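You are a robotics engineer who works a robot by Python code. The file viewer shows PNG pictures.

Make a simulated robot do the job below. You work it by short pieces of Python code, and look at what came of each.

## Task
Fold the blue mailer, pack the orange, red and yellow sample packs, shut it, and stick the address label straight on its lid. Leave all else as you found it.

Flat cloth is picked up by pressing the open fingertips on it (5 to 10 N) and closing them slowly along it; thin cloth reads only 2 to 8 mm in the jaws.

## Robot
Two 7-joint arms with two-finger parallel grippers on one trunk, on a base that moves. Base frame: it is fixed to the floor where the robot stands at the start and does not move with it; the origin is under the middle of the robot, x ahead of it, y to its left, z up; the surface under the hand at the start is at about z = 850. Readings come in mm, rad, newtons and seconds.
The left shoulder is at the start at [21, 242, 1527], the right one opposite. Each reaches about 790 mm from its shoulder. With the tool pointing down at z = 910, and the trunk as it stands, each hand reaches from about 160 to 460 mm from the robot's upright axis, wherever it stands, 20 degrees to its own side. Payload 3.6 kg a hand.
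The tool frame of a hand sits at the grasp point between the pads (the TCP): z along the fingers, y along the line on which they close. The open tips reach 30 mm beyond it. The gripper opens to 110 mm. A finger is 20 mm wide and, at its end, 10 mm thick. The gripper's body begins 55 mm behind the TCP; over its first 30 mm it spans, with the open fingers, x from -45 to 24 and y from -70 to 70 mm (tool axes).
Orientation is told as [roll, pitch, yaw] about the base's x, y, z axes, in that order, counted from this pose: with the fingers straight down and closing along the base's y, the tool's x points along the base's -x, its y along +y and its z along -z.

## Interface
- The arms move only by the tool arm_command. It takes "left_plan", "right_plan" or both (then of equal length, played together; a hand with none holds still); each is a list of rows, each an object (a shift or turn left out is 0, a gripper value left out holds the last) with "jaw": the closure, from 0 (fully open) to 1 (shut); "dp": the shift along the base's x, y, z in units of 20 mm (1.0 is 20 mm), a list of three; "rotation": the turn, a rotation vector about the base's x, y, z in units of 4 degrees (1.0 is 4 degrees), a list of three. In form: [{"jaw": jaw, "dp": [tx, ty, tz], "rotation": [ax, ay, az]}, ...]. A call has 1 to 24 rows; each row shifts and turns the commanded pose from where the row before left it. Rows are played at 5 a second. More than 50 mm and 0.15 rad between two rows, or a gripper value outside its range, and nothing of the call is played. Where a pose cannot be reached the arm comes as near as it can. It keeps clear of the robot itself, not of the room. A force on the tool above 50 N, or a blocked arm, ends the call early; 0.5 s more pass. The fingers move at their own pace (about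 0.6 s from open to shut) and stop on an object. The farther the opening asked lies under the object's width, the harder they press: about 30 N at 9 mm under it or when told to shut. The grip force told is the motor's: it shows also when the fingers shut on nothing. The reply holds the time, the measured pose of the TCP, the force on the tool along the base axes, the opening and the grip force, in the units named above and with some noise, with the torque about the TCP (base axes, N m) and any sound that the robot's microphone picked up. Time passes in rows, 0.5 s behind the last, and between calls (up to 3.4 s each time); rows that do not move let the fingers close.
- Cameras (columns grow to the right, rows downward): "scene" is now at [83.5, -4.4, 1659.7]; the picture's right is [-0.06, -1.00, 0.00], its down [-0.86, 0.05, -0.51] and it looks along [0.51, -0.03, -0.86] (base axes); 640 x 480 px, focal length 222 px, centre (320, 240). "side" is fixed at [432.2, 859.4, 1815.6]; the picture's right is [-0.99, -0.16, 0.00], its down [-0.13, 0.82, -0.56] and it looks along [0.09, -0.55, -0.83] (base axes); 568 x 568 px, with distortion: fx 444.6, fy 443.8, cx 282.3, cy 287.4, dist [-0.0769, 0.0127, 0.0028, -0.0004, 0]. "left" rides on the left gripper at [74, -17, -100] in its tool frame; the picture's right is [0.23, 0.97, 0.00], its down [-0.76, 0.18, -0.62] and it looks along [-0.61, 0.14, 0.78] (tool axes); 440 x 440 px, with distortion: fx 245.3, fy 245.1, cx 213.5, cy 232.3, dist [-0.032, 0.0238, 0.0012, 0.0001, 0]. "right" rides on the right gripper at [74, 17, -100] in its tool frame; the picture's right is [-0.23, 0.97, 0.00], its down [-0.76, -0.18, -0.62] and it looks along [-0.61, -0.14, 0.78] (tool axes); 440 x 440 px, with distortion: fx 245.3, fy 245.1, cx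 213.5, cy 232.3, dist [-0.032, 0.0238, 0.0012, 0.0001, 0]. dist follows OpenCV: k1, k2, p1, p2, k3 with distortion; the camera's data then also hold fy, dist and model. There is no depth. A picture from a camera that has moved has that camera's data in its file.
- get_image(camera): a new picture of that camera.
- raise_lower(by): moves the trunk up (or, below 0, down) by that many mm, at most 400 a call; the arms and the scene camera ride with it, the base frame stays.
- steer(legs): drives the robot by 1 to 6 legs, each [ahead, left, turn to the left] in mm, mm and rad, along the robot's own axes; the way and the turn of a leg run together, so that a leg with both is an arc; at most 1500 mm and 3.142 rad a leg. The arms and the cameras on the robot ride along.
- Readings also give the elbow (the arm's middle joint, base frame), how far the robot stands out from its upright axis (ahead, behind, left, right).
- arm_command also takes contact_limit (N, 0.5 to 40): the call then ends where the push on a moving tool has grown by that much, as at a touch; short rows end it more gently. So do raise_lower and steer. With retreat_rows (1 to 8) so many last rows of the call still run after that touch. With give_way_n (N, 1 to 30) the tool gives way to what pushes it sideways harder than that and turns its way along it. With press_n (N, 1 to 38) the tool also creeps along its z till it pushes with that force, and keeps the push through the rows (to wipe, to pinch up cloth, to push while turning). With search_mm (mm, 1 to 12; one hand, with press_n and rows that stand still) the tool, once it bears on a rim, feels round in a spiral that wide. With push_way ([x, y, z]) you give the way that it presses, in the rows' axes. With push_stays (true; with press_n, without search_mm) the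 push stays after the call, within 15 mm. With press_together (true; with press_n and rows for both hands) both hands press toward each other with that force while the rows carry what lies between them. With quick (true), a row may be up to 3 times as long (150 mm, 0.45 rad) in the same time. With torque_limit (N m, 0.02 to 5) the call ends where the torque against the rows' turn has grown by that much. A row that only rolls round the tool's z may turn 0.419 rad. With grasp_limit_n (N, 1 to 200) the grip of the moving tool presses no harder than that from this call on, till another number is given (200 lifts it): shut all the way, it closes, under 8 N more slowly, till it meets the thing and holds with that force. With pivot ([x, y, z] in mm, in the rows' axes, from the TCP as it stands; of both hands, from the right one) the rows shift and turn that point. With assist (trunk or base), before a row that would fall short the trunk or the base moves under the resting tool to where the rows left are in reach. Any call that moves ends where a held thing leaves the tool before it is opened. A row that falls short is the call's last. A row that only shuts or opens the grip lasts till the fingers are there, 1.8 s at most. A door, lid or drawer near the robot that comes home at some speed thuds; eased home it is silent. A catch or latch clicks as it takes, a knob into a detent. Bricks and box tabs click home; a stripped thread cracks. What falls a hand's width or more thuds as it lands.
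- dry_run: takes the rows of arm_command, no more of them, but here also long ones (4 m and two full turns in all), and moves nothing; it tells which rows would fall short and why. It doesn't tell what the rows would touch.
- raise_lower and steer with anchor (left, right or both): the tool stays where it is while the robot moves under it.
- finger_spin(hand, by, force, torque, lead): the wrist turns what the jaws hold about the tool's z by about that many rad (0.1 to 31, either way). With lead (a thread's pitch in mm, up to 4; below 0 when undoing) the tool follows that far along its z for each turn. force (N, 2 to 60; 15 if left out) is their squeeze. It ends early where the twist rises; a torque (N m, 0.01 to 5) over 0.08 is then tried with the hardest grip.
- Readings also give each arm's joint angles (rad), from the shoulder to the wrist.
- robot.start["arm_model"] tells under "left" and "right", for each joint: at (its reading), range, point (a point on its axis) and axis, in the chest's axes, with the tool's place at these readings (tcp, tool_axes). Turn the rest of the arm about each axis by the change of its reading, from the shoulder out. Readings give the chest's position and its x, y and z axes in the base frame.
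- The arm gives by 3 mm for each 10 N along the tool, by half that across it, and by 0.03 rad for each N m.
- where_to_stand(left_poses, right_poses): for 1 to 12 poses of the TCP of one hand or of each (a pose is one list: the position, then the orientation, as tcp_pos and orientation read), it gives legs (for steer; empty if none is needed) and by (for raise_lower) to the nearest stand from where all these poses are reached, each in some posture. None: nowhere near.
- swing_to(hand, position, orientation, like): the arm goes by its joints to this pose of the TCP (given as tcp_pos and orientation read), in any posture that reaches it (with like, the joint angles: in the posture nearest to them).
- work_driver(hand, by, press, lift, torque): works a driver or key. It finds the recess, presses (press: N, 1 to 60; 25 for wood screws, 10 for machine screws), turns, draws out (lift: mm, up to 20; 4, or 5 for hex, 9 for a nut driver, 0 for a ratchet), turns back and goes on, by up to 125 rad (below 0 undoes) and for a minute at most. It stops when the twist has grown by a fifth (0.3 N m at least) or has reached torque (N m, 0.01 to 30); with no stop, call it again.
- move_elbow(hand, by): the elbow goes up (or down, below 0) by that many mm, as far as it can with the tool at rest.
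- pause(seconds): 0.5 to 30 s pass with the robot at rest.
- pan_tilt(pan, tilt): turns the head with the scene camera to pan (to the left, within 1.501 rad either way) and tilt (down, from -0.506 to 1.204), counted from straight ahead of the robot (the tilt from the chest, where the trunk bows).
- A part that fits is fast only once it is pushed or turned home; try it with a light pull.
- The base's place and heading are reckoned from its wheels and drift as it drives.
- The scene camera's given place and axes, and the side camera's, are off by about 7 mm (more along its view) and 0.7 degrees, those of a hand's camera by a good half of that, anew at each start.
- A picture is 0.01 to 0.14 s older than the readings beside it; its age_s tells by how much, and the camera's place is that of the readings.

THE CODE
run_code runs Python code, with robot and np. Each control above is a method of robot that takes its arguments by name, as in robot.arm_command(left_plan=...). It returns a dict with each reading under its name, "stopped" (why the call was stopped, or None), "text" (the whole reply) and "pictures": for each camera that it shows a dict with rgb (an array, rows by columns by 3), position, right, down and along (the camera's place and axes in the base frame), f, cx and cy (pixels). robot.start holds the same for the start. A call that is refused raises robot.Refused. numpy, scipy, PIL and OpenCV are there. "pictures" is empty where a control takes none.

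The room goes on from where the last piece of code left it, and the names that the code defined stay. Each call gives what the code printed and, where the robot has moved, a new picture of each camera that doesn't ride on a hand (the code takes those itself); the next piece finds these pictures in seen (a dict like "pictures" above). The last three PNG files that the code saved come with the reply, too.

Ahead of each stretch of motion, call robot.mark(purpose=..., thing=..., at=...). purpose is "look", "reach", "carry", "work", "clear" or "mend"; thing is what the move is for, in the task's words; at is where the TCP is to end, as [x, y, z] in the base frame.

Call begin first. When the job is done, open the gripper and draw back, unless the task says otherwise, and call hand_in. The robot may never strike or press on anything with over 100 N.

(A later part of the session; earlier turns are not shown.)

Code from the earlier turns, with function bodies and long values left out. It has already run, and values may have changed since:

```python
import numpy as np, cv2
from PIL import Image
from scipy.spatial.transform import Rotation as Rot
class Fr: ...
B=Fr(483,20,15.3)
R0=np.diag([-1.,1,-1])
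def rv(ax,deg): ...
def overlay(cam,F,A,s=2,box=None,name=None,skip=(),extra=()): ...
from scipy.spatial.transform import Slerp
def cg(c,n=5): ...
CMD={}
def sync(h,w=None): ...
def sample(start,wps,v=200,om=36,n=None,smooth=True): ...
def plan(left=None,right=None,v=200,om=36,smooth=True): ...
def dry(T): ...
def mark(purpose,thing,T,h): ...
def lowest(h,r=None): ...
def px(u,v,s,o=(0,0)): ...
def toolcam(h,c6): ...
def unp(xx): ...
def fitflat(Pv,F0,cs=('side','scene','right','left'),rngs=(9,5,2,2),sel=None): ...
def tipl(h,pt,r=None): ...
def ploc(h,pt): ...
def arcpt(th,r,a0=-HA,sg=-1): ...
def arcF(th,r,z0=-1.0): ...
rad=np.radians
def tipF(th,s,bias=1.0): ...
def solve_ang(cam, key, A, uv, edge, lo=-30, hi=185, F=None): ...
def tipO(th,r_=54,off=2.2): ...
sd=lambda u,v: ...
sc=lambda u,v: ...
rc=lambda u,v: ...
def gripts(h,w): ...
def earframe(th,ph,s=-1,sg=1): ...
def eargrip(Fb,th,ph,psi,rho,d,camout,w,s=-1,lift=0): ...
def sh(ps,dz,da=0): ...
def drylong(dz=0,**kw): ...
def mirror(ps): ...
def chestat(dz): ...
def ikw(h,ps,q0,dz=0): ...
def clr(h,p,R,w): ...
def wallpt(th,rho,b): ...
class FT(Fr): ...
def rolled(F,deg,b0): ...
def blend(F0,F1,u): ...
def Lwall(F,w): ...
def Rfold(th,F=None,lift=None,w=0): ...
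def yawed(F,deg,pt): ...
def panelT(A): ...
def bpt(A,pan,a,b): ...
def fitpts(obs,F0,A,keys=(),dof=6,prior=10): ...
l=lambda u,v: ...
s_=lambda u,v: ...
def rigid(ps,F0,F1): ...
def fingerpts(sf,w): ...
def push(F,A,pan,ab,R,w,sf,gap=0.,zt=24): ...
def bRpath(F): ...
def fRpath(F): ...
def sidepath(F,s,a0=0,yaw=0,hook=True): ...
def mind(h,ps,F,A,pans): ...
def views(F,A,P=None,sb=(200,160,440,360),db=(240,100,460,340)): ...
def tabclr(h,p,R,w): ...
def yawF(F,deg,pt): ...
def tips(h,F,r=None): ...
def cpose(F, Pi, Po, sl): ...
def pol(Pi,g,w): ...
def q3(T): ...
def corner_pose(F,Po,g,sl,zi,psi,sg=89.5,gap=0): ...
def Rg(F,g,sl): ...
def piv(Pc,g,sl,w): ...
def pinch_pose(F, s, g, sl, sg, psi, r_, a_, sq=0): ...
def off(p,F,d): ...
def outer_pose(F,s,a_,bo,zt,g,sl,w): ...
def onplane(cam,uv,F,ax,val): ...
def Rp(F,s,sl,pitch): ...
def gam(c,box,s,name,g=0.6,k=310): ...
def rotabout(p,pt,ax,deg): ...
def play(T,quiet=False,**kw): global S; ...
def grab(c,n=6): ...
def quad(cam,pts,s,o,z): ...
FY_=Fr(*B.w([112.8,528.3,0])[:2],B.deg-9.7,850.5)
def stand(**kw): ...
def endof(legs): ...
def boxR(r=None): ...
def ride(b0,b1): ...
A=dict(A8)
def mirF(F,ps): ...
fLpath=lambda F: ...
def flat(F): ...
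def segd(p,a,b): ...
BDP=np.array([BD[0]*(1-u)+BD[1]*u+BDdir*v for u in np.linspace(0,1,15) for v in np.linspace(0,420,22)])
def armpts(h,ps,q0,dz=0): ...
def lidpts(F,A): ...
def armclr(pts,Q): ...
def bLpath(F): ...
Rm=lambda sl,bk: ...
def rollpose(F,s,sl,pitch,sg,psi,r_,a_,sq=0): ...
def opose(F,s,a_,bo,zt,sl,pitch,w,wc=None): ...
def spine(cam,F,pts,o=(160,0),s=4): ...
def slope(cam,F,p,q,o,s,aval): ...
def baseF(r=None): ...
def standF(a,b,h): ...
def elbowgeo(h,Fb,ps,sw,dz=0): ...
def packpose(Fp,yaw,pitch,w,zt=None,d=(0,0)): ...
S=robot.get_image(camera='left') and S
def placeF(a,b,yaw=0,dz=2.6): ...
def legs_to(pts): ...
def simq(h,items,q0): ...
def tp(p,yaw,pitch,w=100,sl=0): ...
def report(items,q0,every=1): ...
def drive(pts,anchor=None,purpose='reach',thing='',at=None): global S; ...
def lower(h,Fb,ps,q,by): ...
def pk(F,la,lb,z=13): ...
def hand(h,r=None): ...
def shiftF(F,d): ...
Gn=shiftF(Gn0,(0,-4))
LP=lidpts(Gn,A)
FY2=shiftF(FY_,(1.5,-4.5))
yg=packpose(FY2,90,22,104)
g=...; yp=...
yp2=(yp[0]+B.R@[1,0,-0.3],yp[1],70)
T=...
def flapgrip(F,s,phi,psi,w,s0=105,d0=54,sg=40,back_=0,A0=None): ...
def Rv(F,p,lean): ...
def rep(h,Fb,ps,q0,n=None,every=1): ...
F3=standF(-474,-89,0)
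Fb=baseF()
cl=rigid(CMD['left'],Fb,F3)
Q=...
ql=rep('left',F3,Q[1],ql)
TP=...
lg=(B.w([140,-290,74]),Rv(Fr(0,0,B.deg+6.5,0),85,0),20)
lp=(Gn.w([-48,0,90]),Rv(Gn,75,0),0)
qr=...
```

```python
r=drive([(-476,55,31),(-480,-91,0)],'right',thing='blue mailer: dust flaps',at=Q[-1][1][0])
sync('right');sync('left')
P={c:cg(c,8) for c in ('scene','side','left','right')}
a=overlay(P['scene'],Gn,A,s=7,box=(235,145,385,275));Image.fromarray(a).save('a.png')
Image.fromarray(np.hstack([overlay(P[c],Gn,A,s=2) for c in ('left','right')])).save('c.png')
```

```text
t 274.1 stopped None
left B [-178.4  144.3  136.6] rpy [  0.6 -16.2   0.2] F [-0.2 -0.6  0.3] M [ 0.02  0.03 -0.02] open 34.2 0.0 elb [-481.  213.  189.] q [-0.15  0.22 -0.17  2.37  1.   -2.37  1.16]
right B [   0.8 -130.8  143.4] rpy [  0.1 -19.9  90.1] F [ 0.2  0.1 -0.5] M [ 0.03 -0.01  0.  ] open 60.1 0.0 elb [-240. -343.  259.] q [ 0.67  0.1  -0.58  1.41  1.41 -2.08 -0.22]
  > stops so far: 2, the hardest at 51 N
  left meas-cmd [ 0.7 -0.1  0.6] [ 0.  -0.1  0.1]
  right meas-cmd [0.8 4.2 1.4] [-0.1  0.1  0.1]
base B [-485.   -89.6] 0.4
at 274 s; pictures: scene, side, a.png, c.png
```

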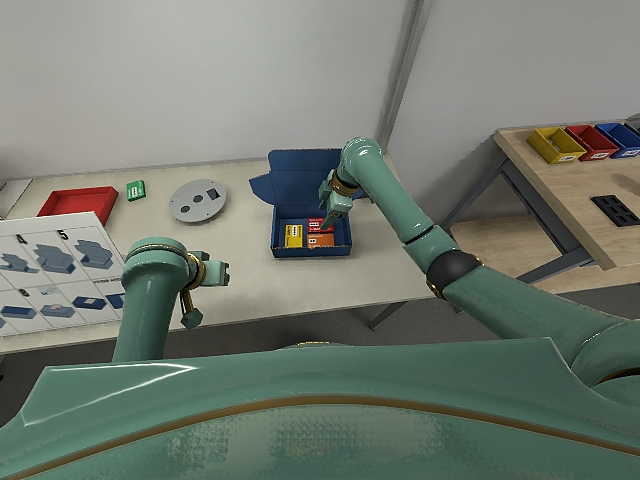

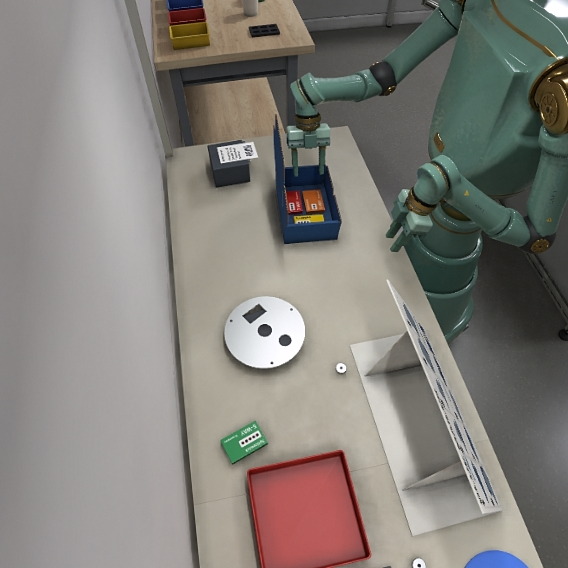

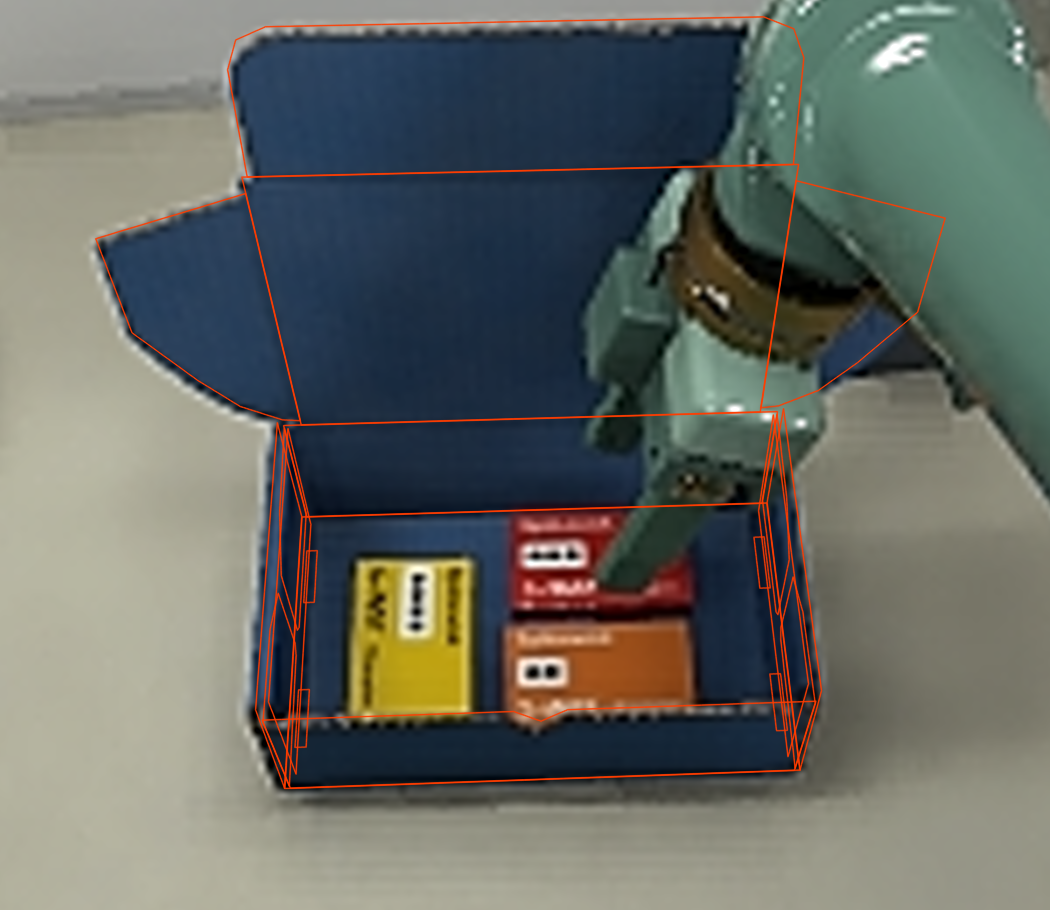

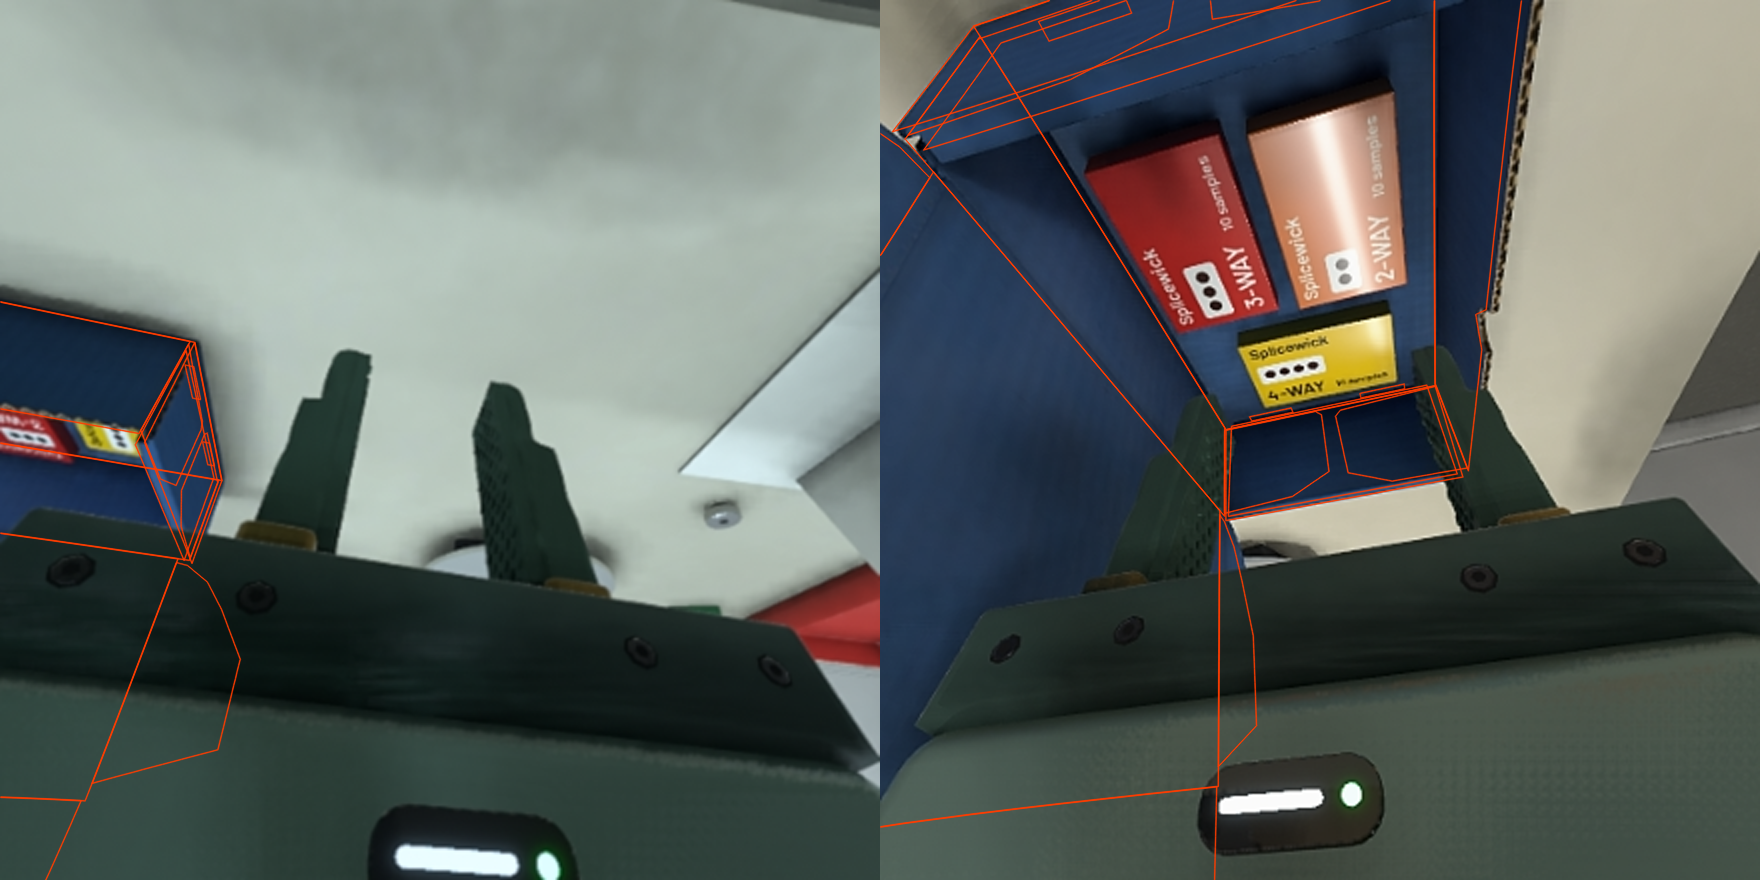

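```python
G5=shiftF(Gn,(-1,2))
def Qpath(F,s): return [flapgrip(F,s,0,0,30,back_=55),flapgrip(F,s,0,0,30)]+[flapgrip(F,s,ph,ps,0) for ph,ps in ((0,25),(0,50),(2,75),(8,92),(18,92),(29,91),(40,91))]+[flapgrip(F,s,40,91,16,back_=48)]
Q={s:Qpath(G5,s) for s in (1,-1)}
wl=[(G5.w([-60,232,192]),Slerp([0,1],Rot.from_matrix([CMD['left'][1],Q[1][0][1]]))(0.55).as_matrix(),30),Q[1][0]]
wr=[(G5.w([-12,-130,175]),Rv(G5,0,28),34),(G5.w([30,-212,224]),Rv(G5,0,37),30),Q[-1][0]]
T=q3(plan(left=wl,right=wr,v=170,om=38))
for h,n in (('left','dL'),('right','dR')): print([min(mind(h,p,G5,A,['lid','t',n,'f','oR','oL']).values()) for p in T[h]])
print(drylong(left=wl[:1]+wl+Q[1][1:],right=wr+Q[-1][1:]))
if dry(T):
    mark('reach','blue mailer: dust flaps',{'right':[Q[-1][1]]},'right');play(T)
    P={c:cg(c,8) for c in ('scene','side','left','right')}
    a=overlay(P['scene'],G5,A,s=6,box=(215,125,405,275));Image.fromarray(a).save('a.png')
    Image.fromarray(np.hstack([overlay(P[c],G5,A,s=2) for c in ('left','right')])).save('c.png')
```

```text
[134.2, 129.8, 127.8, 125.9, 125.4, 126.1, 128.0, 111.8, 89.3, 66.0, 42.5, 21.4, 13.7, 18.0]
[29.2, 31.8, 32.8, 33.1, 38.2, 45.8, 49.4, 44.9, 41.2, 37.7, 33.8, 26.1, 18.4, 18.0]
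every row is in reach
14 rows: every row is in reach
t 278.3 stopped None
left B [ 83.9 107.2 220.7] rpy [ -0.1 -40.  -90. ] F [-0.2 -0.4  1.4] M [-0.02 -0.01  0.  ] open 29.7 0.0 elb [-200.  213.  314.] q [ 0.89  0.2  -0.12  1.01  1.76 -2.25 -0.6 ]
right B [  83.8 -281.8  218.6] rpy [  0.1 -40.   90.1] F [0.3 0.  0.3] M [0.01 0.02 0.  ] open 30.1 0.0 elb [-203. -415.  316.] q [ 0.87  0.31 -0.26  1.06  1.86 -2.14 -0.6 ]
  > left joints allow a turn about the tool's z of: [2.443, -3.665]
  > right joints allow a turn about the tool's z of: [3.665, -2.443]
  > stops so far: 2, the hardest at 51 N
  left meas-cmd [-0.6 -0.2  1.5] [ 0.   0.1 -0. ]
  right meas-cmd [-0.7 -0.4 -0.6] [-0.   0.   0.1]
at 278 s; pictures: scene, side, a.png, c.png
```

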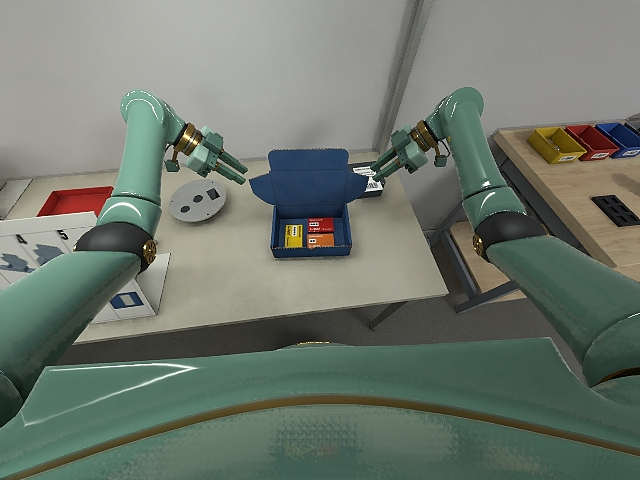

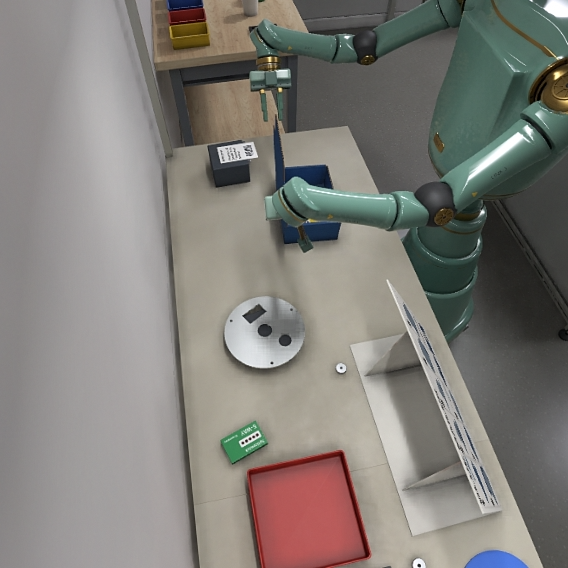

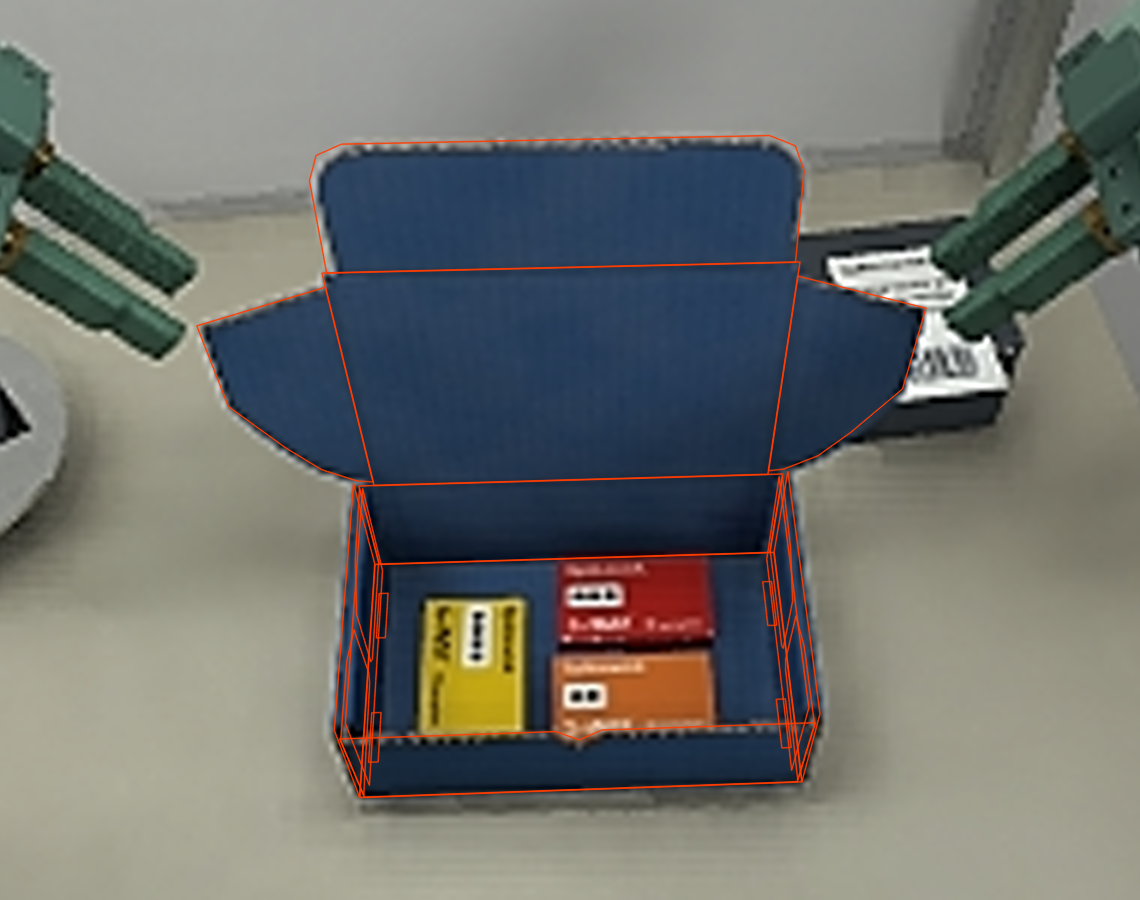

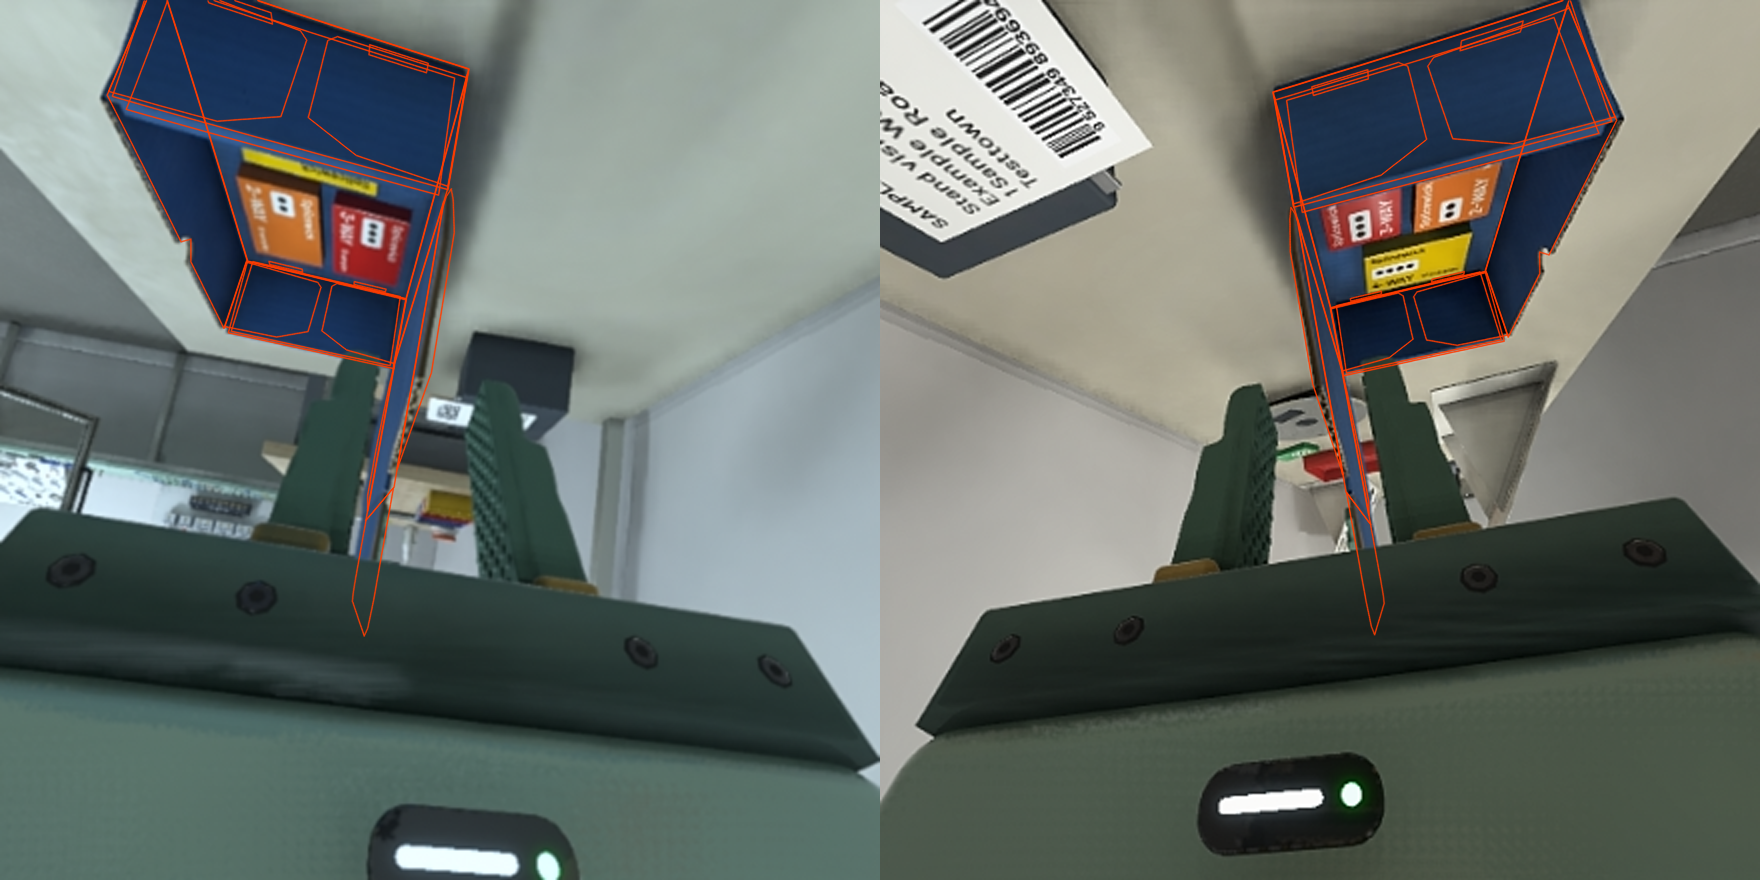

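```python
A0=dict(A)
gl=flapgrip(G5,1,0,2,30);gr=flapgrip(G5,-1,0,0,30)
gl=(gl[0]+[0,0,-1],gl[1],24);gr=(gr[0],gr[1],24)
T=q3(plan(left=[gl],right=[gr],v=90))
for h in T: T[h]+=[(T[h][-1][0],T[h][-1][1],12),(T[h][-1][0],T[h][-1][1],0),(T[h][-1][0],T[h][-1][1],0)]
mark('reach','blue mailer: dust flaps',T,'right');r=play(T,grasp_limit_n=10)
if max(r['left_opening'],r['right_opening'])<6 and min(r['left_opening'],r['right_opening'])>0.5:
    seq=((0,25),(0,50),(1,75),(5,94))
    W={s:[flapgrip(G5,s,ph,ps,0) for ph,ps in seq] for s in (1,-1)};W[1]=[(p+[0,0,-1],R,w) for p,R,w in W[1]]
    T=plan(left=W[1],right=W[-1],v=100,om=32)
    if dry(T):
        mark('work','blue mailer: fold in the dust flaps',T,'right');play(T)
A.update(lid=5,dL=94,dR=94)
P={c:cg(c,6) for c in ('scene','side','left','right')}
a=overlay(P['scene'],G5,A,s=6,box=(215,125,405,275));Image.fromarray(a).save('a.png')
Image.fromarray(np.hstack([overlay(P[c],G5,A,s=2) for c in ('left','right')])).save('c.png')
```

```text
t 281.9 stopped None
left B [ 82.3  71.4 177.3] rpy [ -0.1 -40.1 -88.1] F [-0.1 -0.1  0.9] M [ 0.01 -0.01 -0.07] open 2.4 12.8 elb [-208.  194.  300.] q [ 0.82  0.14 -0.13  0.99  1.6  -2.07 -0.7 ]
right B [  83.3 -247.2  175.8] rpy [ -0.3 -40.1  90.1] F [0.7 0.3 1.5] M [ 0.04 -0.05 -0.05] open 2.6 10.1 elb [-205. -391.  299.] q [ 0.83  0.23 -0.27  1.01  1.71 -1.99 -0.72]
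  > left joints allow a turn about the tool's z of: [2.269, -3.665]
  > right joints allow a turn about the tool's z of: [3.665, -2.269]
  > stops so far: 2, the hardest at 51 N
  left meas-cmd [-0.4 -0.5  1.2] [-0.1  0.1 -0.2]
  right meas-cmd [-1.2 -1.2 -1.3] [ 0.1 -0.2 -0.1]
16 rows: every row is in reach
t 285.7 stopped None
left B [ 21.4  13.  172.3] rpy [ -0.6 -45.1   4.6] F [-0.   0.3  3.2] M [-0.08 -0.03 -0.07] open 2.4 13.1 elb [-362.  109.  198.] q [ 0.24 -0.11 -0.4   1.83  0.12 -1.59  0.9 ]
right B [  19.3 -189.1  172.1] rpy [  0.3 -45.   -4. ] F [-0.6  0.2  0. ] M [ 0.03 -0.07  0.09] open 2.5 9.6 elb [-360. -286.  197.] q [ 0.22 -0.1  -0.4   1.85  0.12 -1.6   0.91]
  > left joints allow a turn about the tool's z of: [5.76, 0.0]
  > right joints allow a turn about the tool's z of: [0.0, -5.76]
  > stops so far: 2, the hardest at 51 N
  left meas-cmd [-0.3 -1.2  1.3] [-0.  -0.2  0.2]
  right meas-cmd [-2.4 -0.9  0.1] [-0.1 -0.   0.2]
at 286 s; pictures: scene, side, a.png, c.png
```

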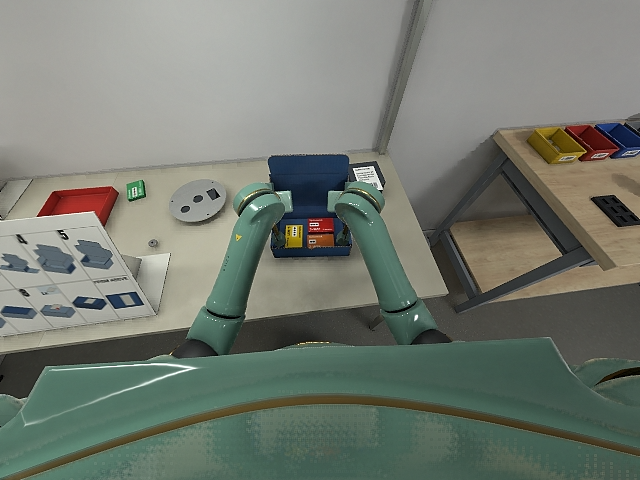

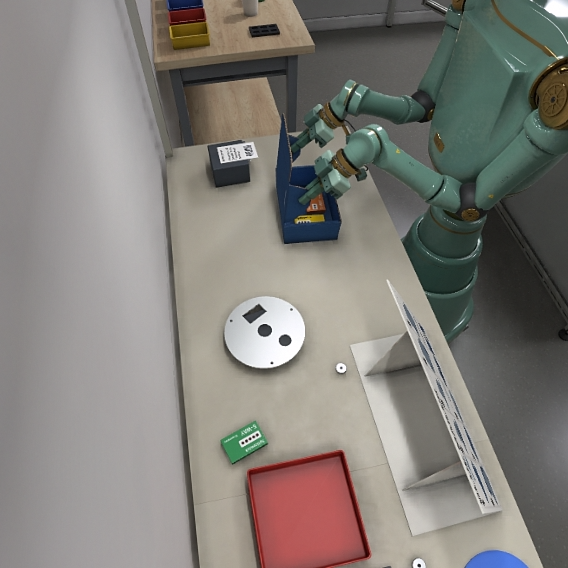

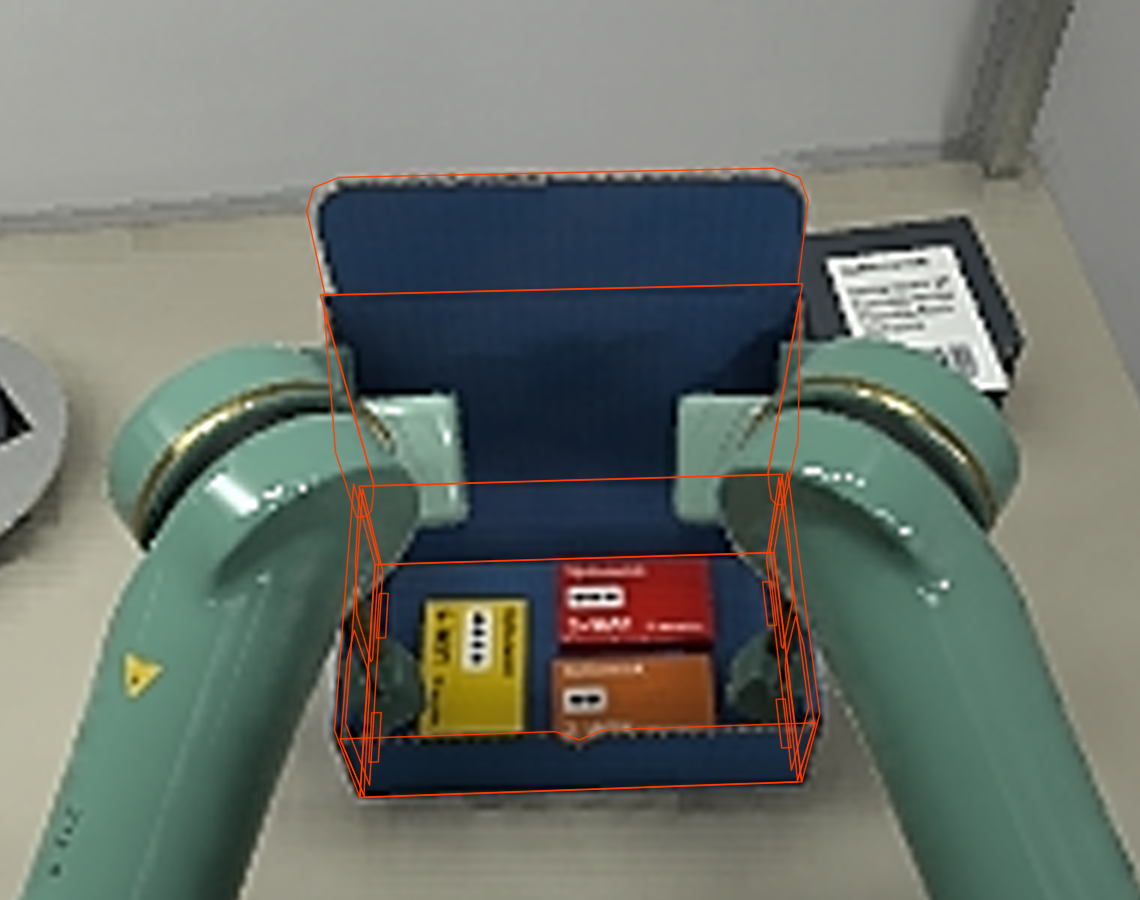

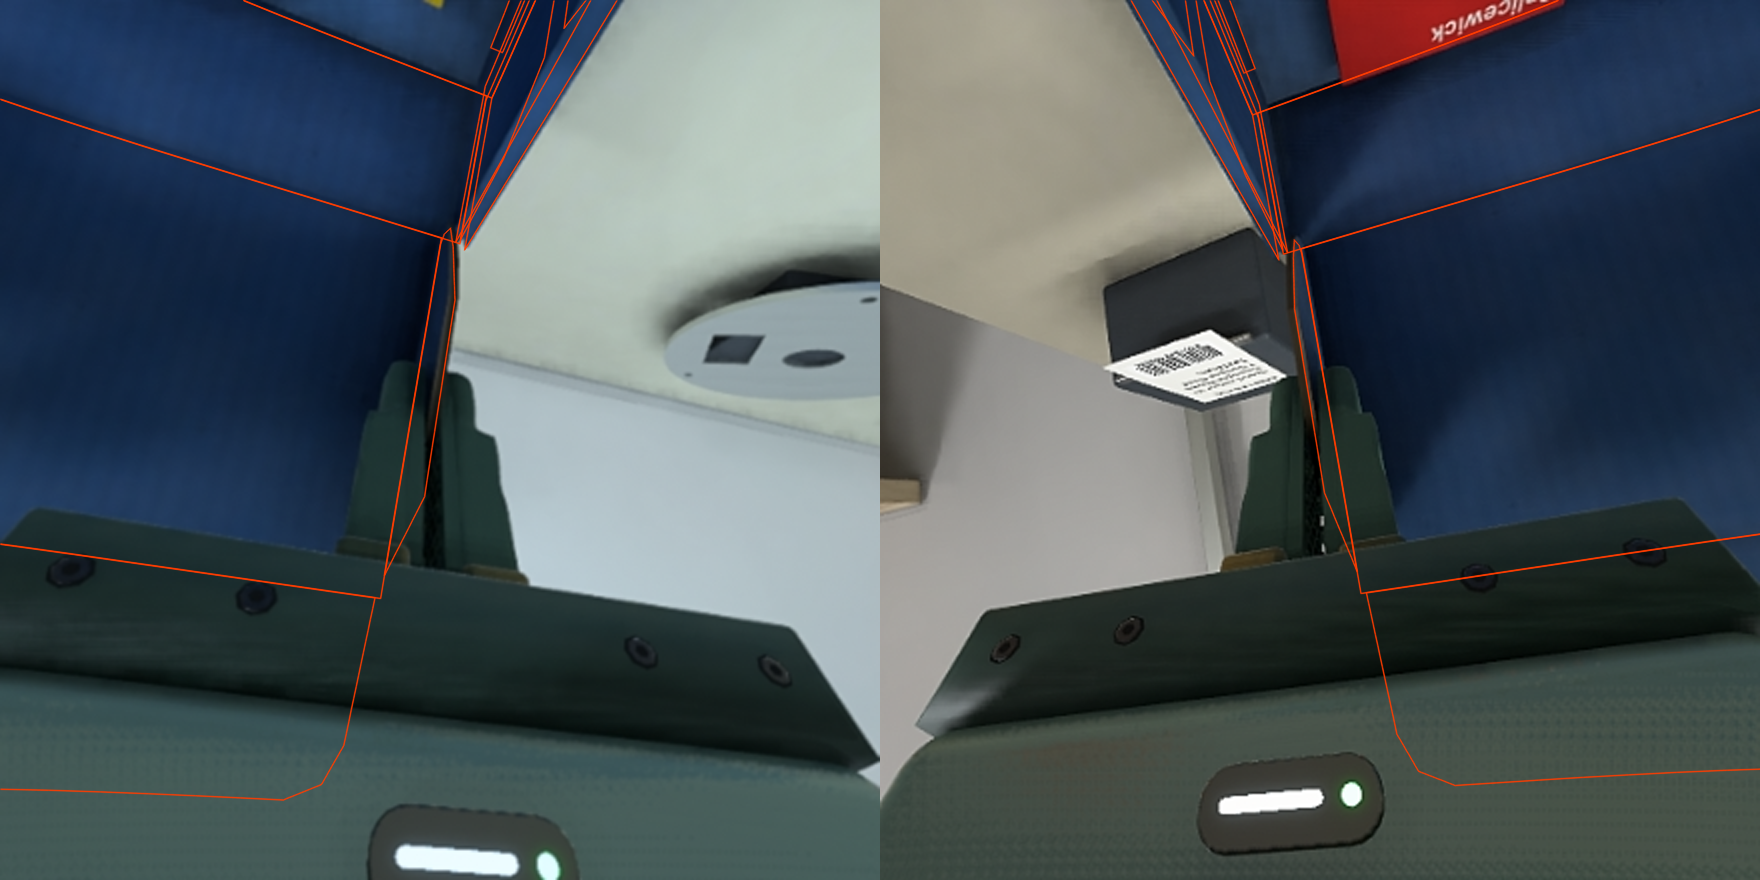

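```python
def gz(c,box,s,g=0.55,k=340):
    im=grab(c,12)['rgb'][box[1]:box[3],box[0]:box[2]].astype(float);return cv2.resize(np.clip((im/255)**g*k,0,255).astype(np.uint8),None,fx=s,fy=s,interpolation=cv2.INTER_CUBIC)
Image.fromarray(np.hstack([gz('left',(195,80,265,200),9),gz('right',(170,85,240,205),9)])).save('a.png')
```

```text
at 286 s; pictures: a.png
```

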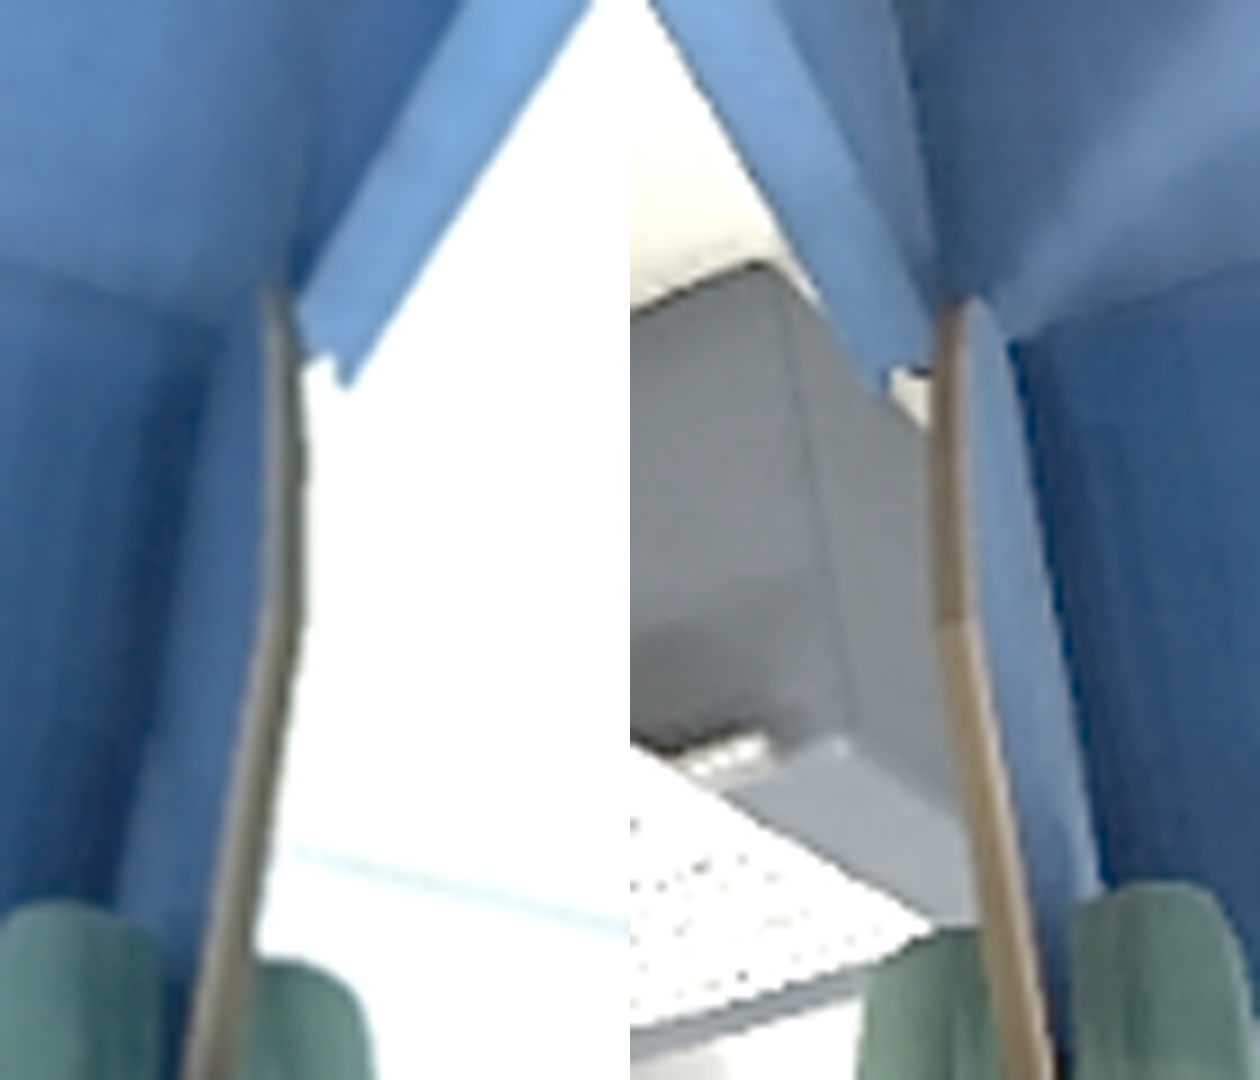

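```python
seq=((14,94),(23,93.5),(32,93),(40,92))
W={s:[flapgrip(G5,s,ph,ps,0) for ph,ps in seq] for s in (1,-1)};W[1]=[(p+[0,0,-1],R,w) for p,R,w in W[1]];W[-1]=[(p+B.R@[1,0,0],R,w) for p,R,w in W[-1]]
T=plan(left=W[1],right=W[-1],v=100,om=22)
if dry(T):
    mark('work','blue mailer: swing the lid forward, flaps inside',T,'right');play(T)
A.update(lid=40,dL=92,dR=92)
P={c:cg(c,6) for c in ('scene','side','left','right')}
a=overlay(P['scene'],G5,A,s=6,box=(235,165,385,295));b=overlay(P['side'],G5,A,s=6,box=(265,120,395,250));Image.fromarray(np.hstack([a,b])).save('a.png')
Image.fromarray(np.hstack([overlay(P[c],G5,A,s=2) for c in ('left','right')])).save('c.png')
```

```text
9 rows: every row is in reach
t 288.4 stopped None
left B [-24.8  15.9 118.7] rpy [ -8.7 -80.   10.2] F [1.4 0.  2.2] M [ 0.02  0.   -0.11] open 2.4 12.9 elb [-445.  180.  184.] q [-0.02  0.14 -0.63  1.69 -1.03 -0.78  1.6 ]
right B [ -25.5 -189.6  118.5] rpy [  6.1 -80.   -7.5] F [-0.6 -0.   0.1] M [-0.02 -0.07  0.09] open 3.0 10.1 elb [-442. -358.  186.] q [-0.03  0.14 -0.63  1.7  -1.03 -0.8   1.6 ]
  > left joints allow a turn about the tool's z of: [6.283, -1.047]
  > right joints allow a turn about the tool's z of: [1.047, -6.283]
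  > stops so far: 2, the hardest at 51 N
  left meas-cmd [-0.4 -0.2  1.9] [-0.2 -0.1  0.1]
  right meas-cmd [-2.2  0.5  0.7] [-0.2 -0.1  0.1]
at 288 s; pictures: scene, side, a.png, c.png
```

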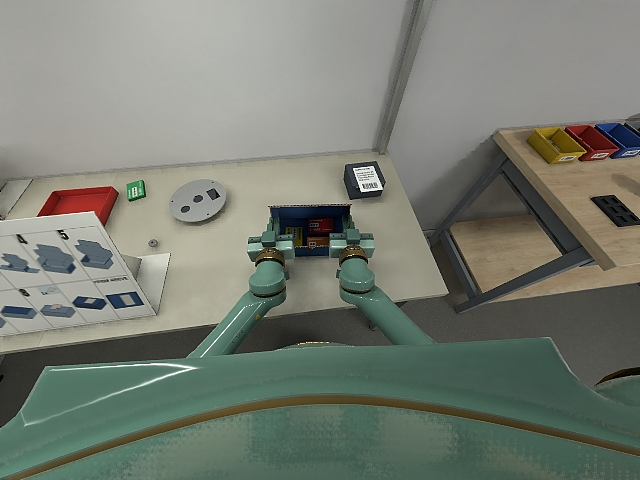

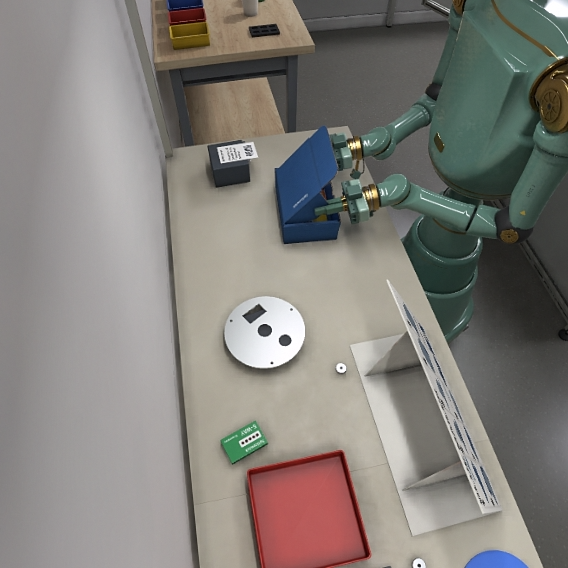

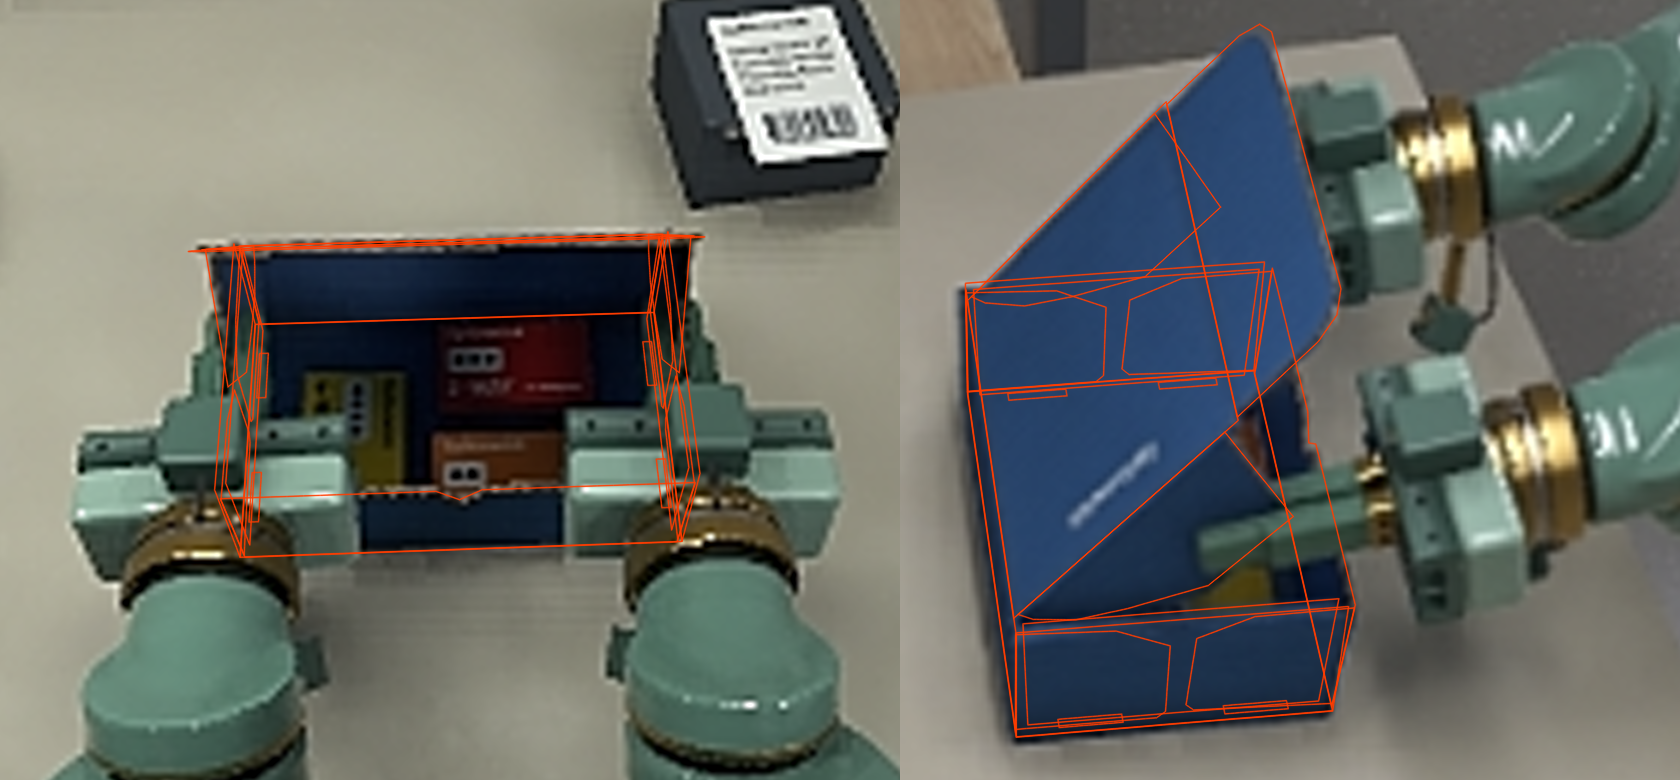

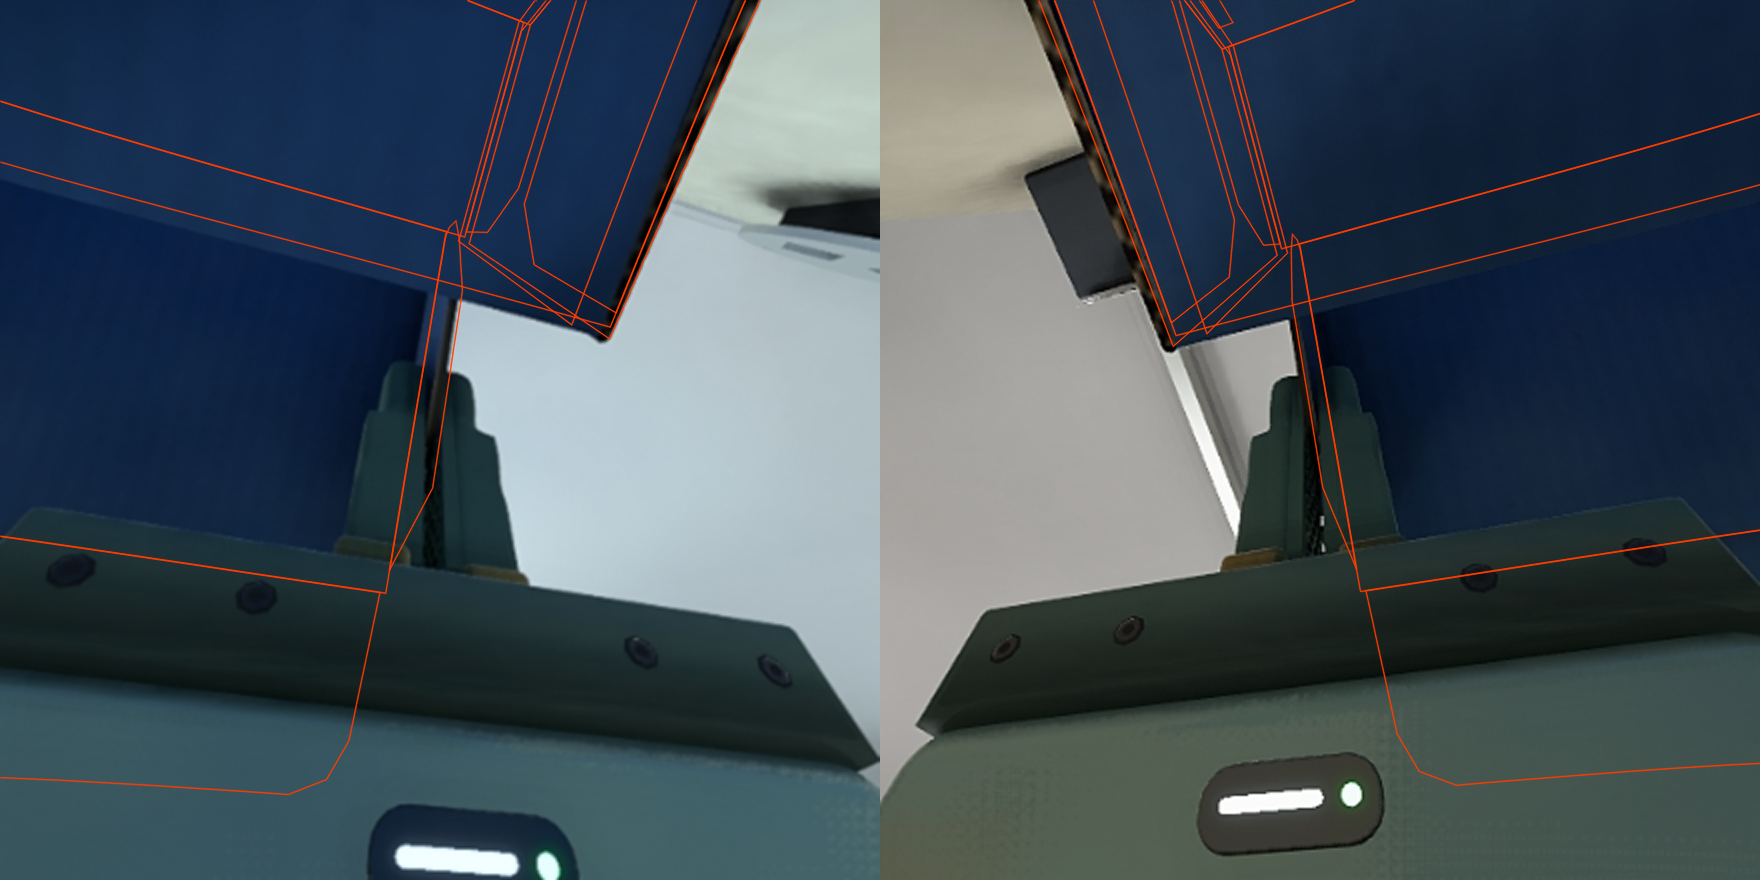

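```python
PH=43
def vpose(F,ph,th,u,sl_,b=-20,lean=30,gap=0,dw=0):
    T_=panelT({**A,'lid':ph,'t':th});Pf=(T_['t']@[290+u,b,-0.05-gap,1])[:3];Pr=(T_['lid']@[290-sl_,b,-0.05-gap,1])[:3]
    d=Pf-Pr;w=np.linalg.norm(d);p=np.degrees(np.arctan2(-d[2],-d[0]));R=Rv(F,p,lean)
    return (F.w((Pf+Pr)/2)-R@[9,0,29.5],R,w+dw)
def tpush(F,ph,th,u,p,w,gap=0,b=-20): return push(F,{**A,'lid':ph,'t':th},'t',(290+u,b),Rv(F,p,30),w,+1,gap=gap,zt=28)
l44=flapgrip(G5,1,PH,92,0);l44=(l44[0]+[0,0,-1],l44[1],0);r44=flapgrip(G5,-1,PH,92,0)
rb=flapgrip(G5,-1,PH,92,20,back_=44)
pre=tpush(G5,PH,0,50,10,64,gap=7)
sl_=Slerp([0,1],Rot.from_matrix([rb[1],pre[1]]))
wr=[rb,(G5.w([-78,-150,150]),sl_(0.25).as_matrix(),24),(G5.w([-45,-165,215]),sl_(0.62).as_matrix(),40),(pre[0]+G5.R@[6,-75,4],sl_(0.92).as_matrix(),60),pre]
Tr=[r44,(r44[0],r44[1],20)];Tr+=sample(Tr[-1],wr,v=150,om=36)
A.update(lid=PH,t=0)
print([min(mind('right',p,G5,A,['lid','t','dR','f','oR']).values()) for p in Tr],[tabclr('right',*p) for p in Tr[:5]],tabclr('left',*l44))
fold=[(0,50,10,64),(25,48,10,64),(50,47,10,66),(72,46,9,66),(90,44,7,64)]
WF=[tpush(G5,PH,*f) for f in fold]
for f,p in zip(fold,WF): print(f,np.round(G5.l(p[0])),mind('right',p,G5,{**A,'t':f[0]},['lid']),mind('left',l44,G5,{**A,'t':f[0]},['t']))
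for a_ in ((43,94,43,42),(55,98,40,41),(66,103,37,40),(72,100,33,40)):
    p=vpose(G5,*a_);print(a_,np.round(G5.l(p[0])),round(p[2],1),mind('right',p,G5,{**A,'lid':a_[0],'t':a_[1]},['lid','t','f']),'tuck tip',np.round(bpt({**A,'lid':a_[0],'t':a_[1]},'t',354,0),1))
T={'right':Tr,'left':[l44]*len(Tr)};dry(T);print(drylong(right=[r44]+wr+WF,left=[l44]))
```

```text
[0.0, 8.8, 7.0, 8.9, 4.9, 11.5, 23.6, 27.5, 29.6, 30.5, 26.4, 25.1, 25.8, 21.3, 17.4, 16.8, 17.1, 16.5, 11.0, 7.0] [25.1, 25.1, 26.3, 30.5, 40.7] 24.1
(0, 50, 10, 64) [-21. -34. 249.] {'lid': 42.1} {'t': 56.8}
(25, 48, 10, 64) [-34. -34. 233.] {'lid': 39.9} {'t': 39.5}
(50, 47, 10, 66) [-39. -34. 213.] {'lid': 23.7} {'t': 13.9}
(72, 46, 9, 66) [-36. -34. 196.] {'lid': 13.0} {'t': 7.8}
(90, 44, 7, 64) [-29. -34. 183.] {'lid': 6.7} {'t': 7.6}
(43, 94, 43, 42) [-25. -27. 177.] 59.7 {'lid': 0.0, 't': 0.0, 'f': 76.5} tuck tip [-68.    0.  130.8]
(55, 98, 40, 41) [-44. -27. 155.] 54.9 {'lid': 0.0, 't': 0.0, 'f': 46.6} tuck tip [-73.3   0.   97.7]
(66, 103, 37, 40) [-56. -27. 132.] 49.8 {'lid': 0.0, 't': 0.0, 'f': 19.8} tuck tip [-70.2   0.   67.8]
(72, 100, 33, 40) [-60. -27. 122.] 49.0 {'lid': 0.0, 't': 0.0, 'f': 8.8} tuck tip [-72.3   0.   53. ]
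20 rows: every row is in reach
every row is in reach
at 288 s; pictures: scene, side
```

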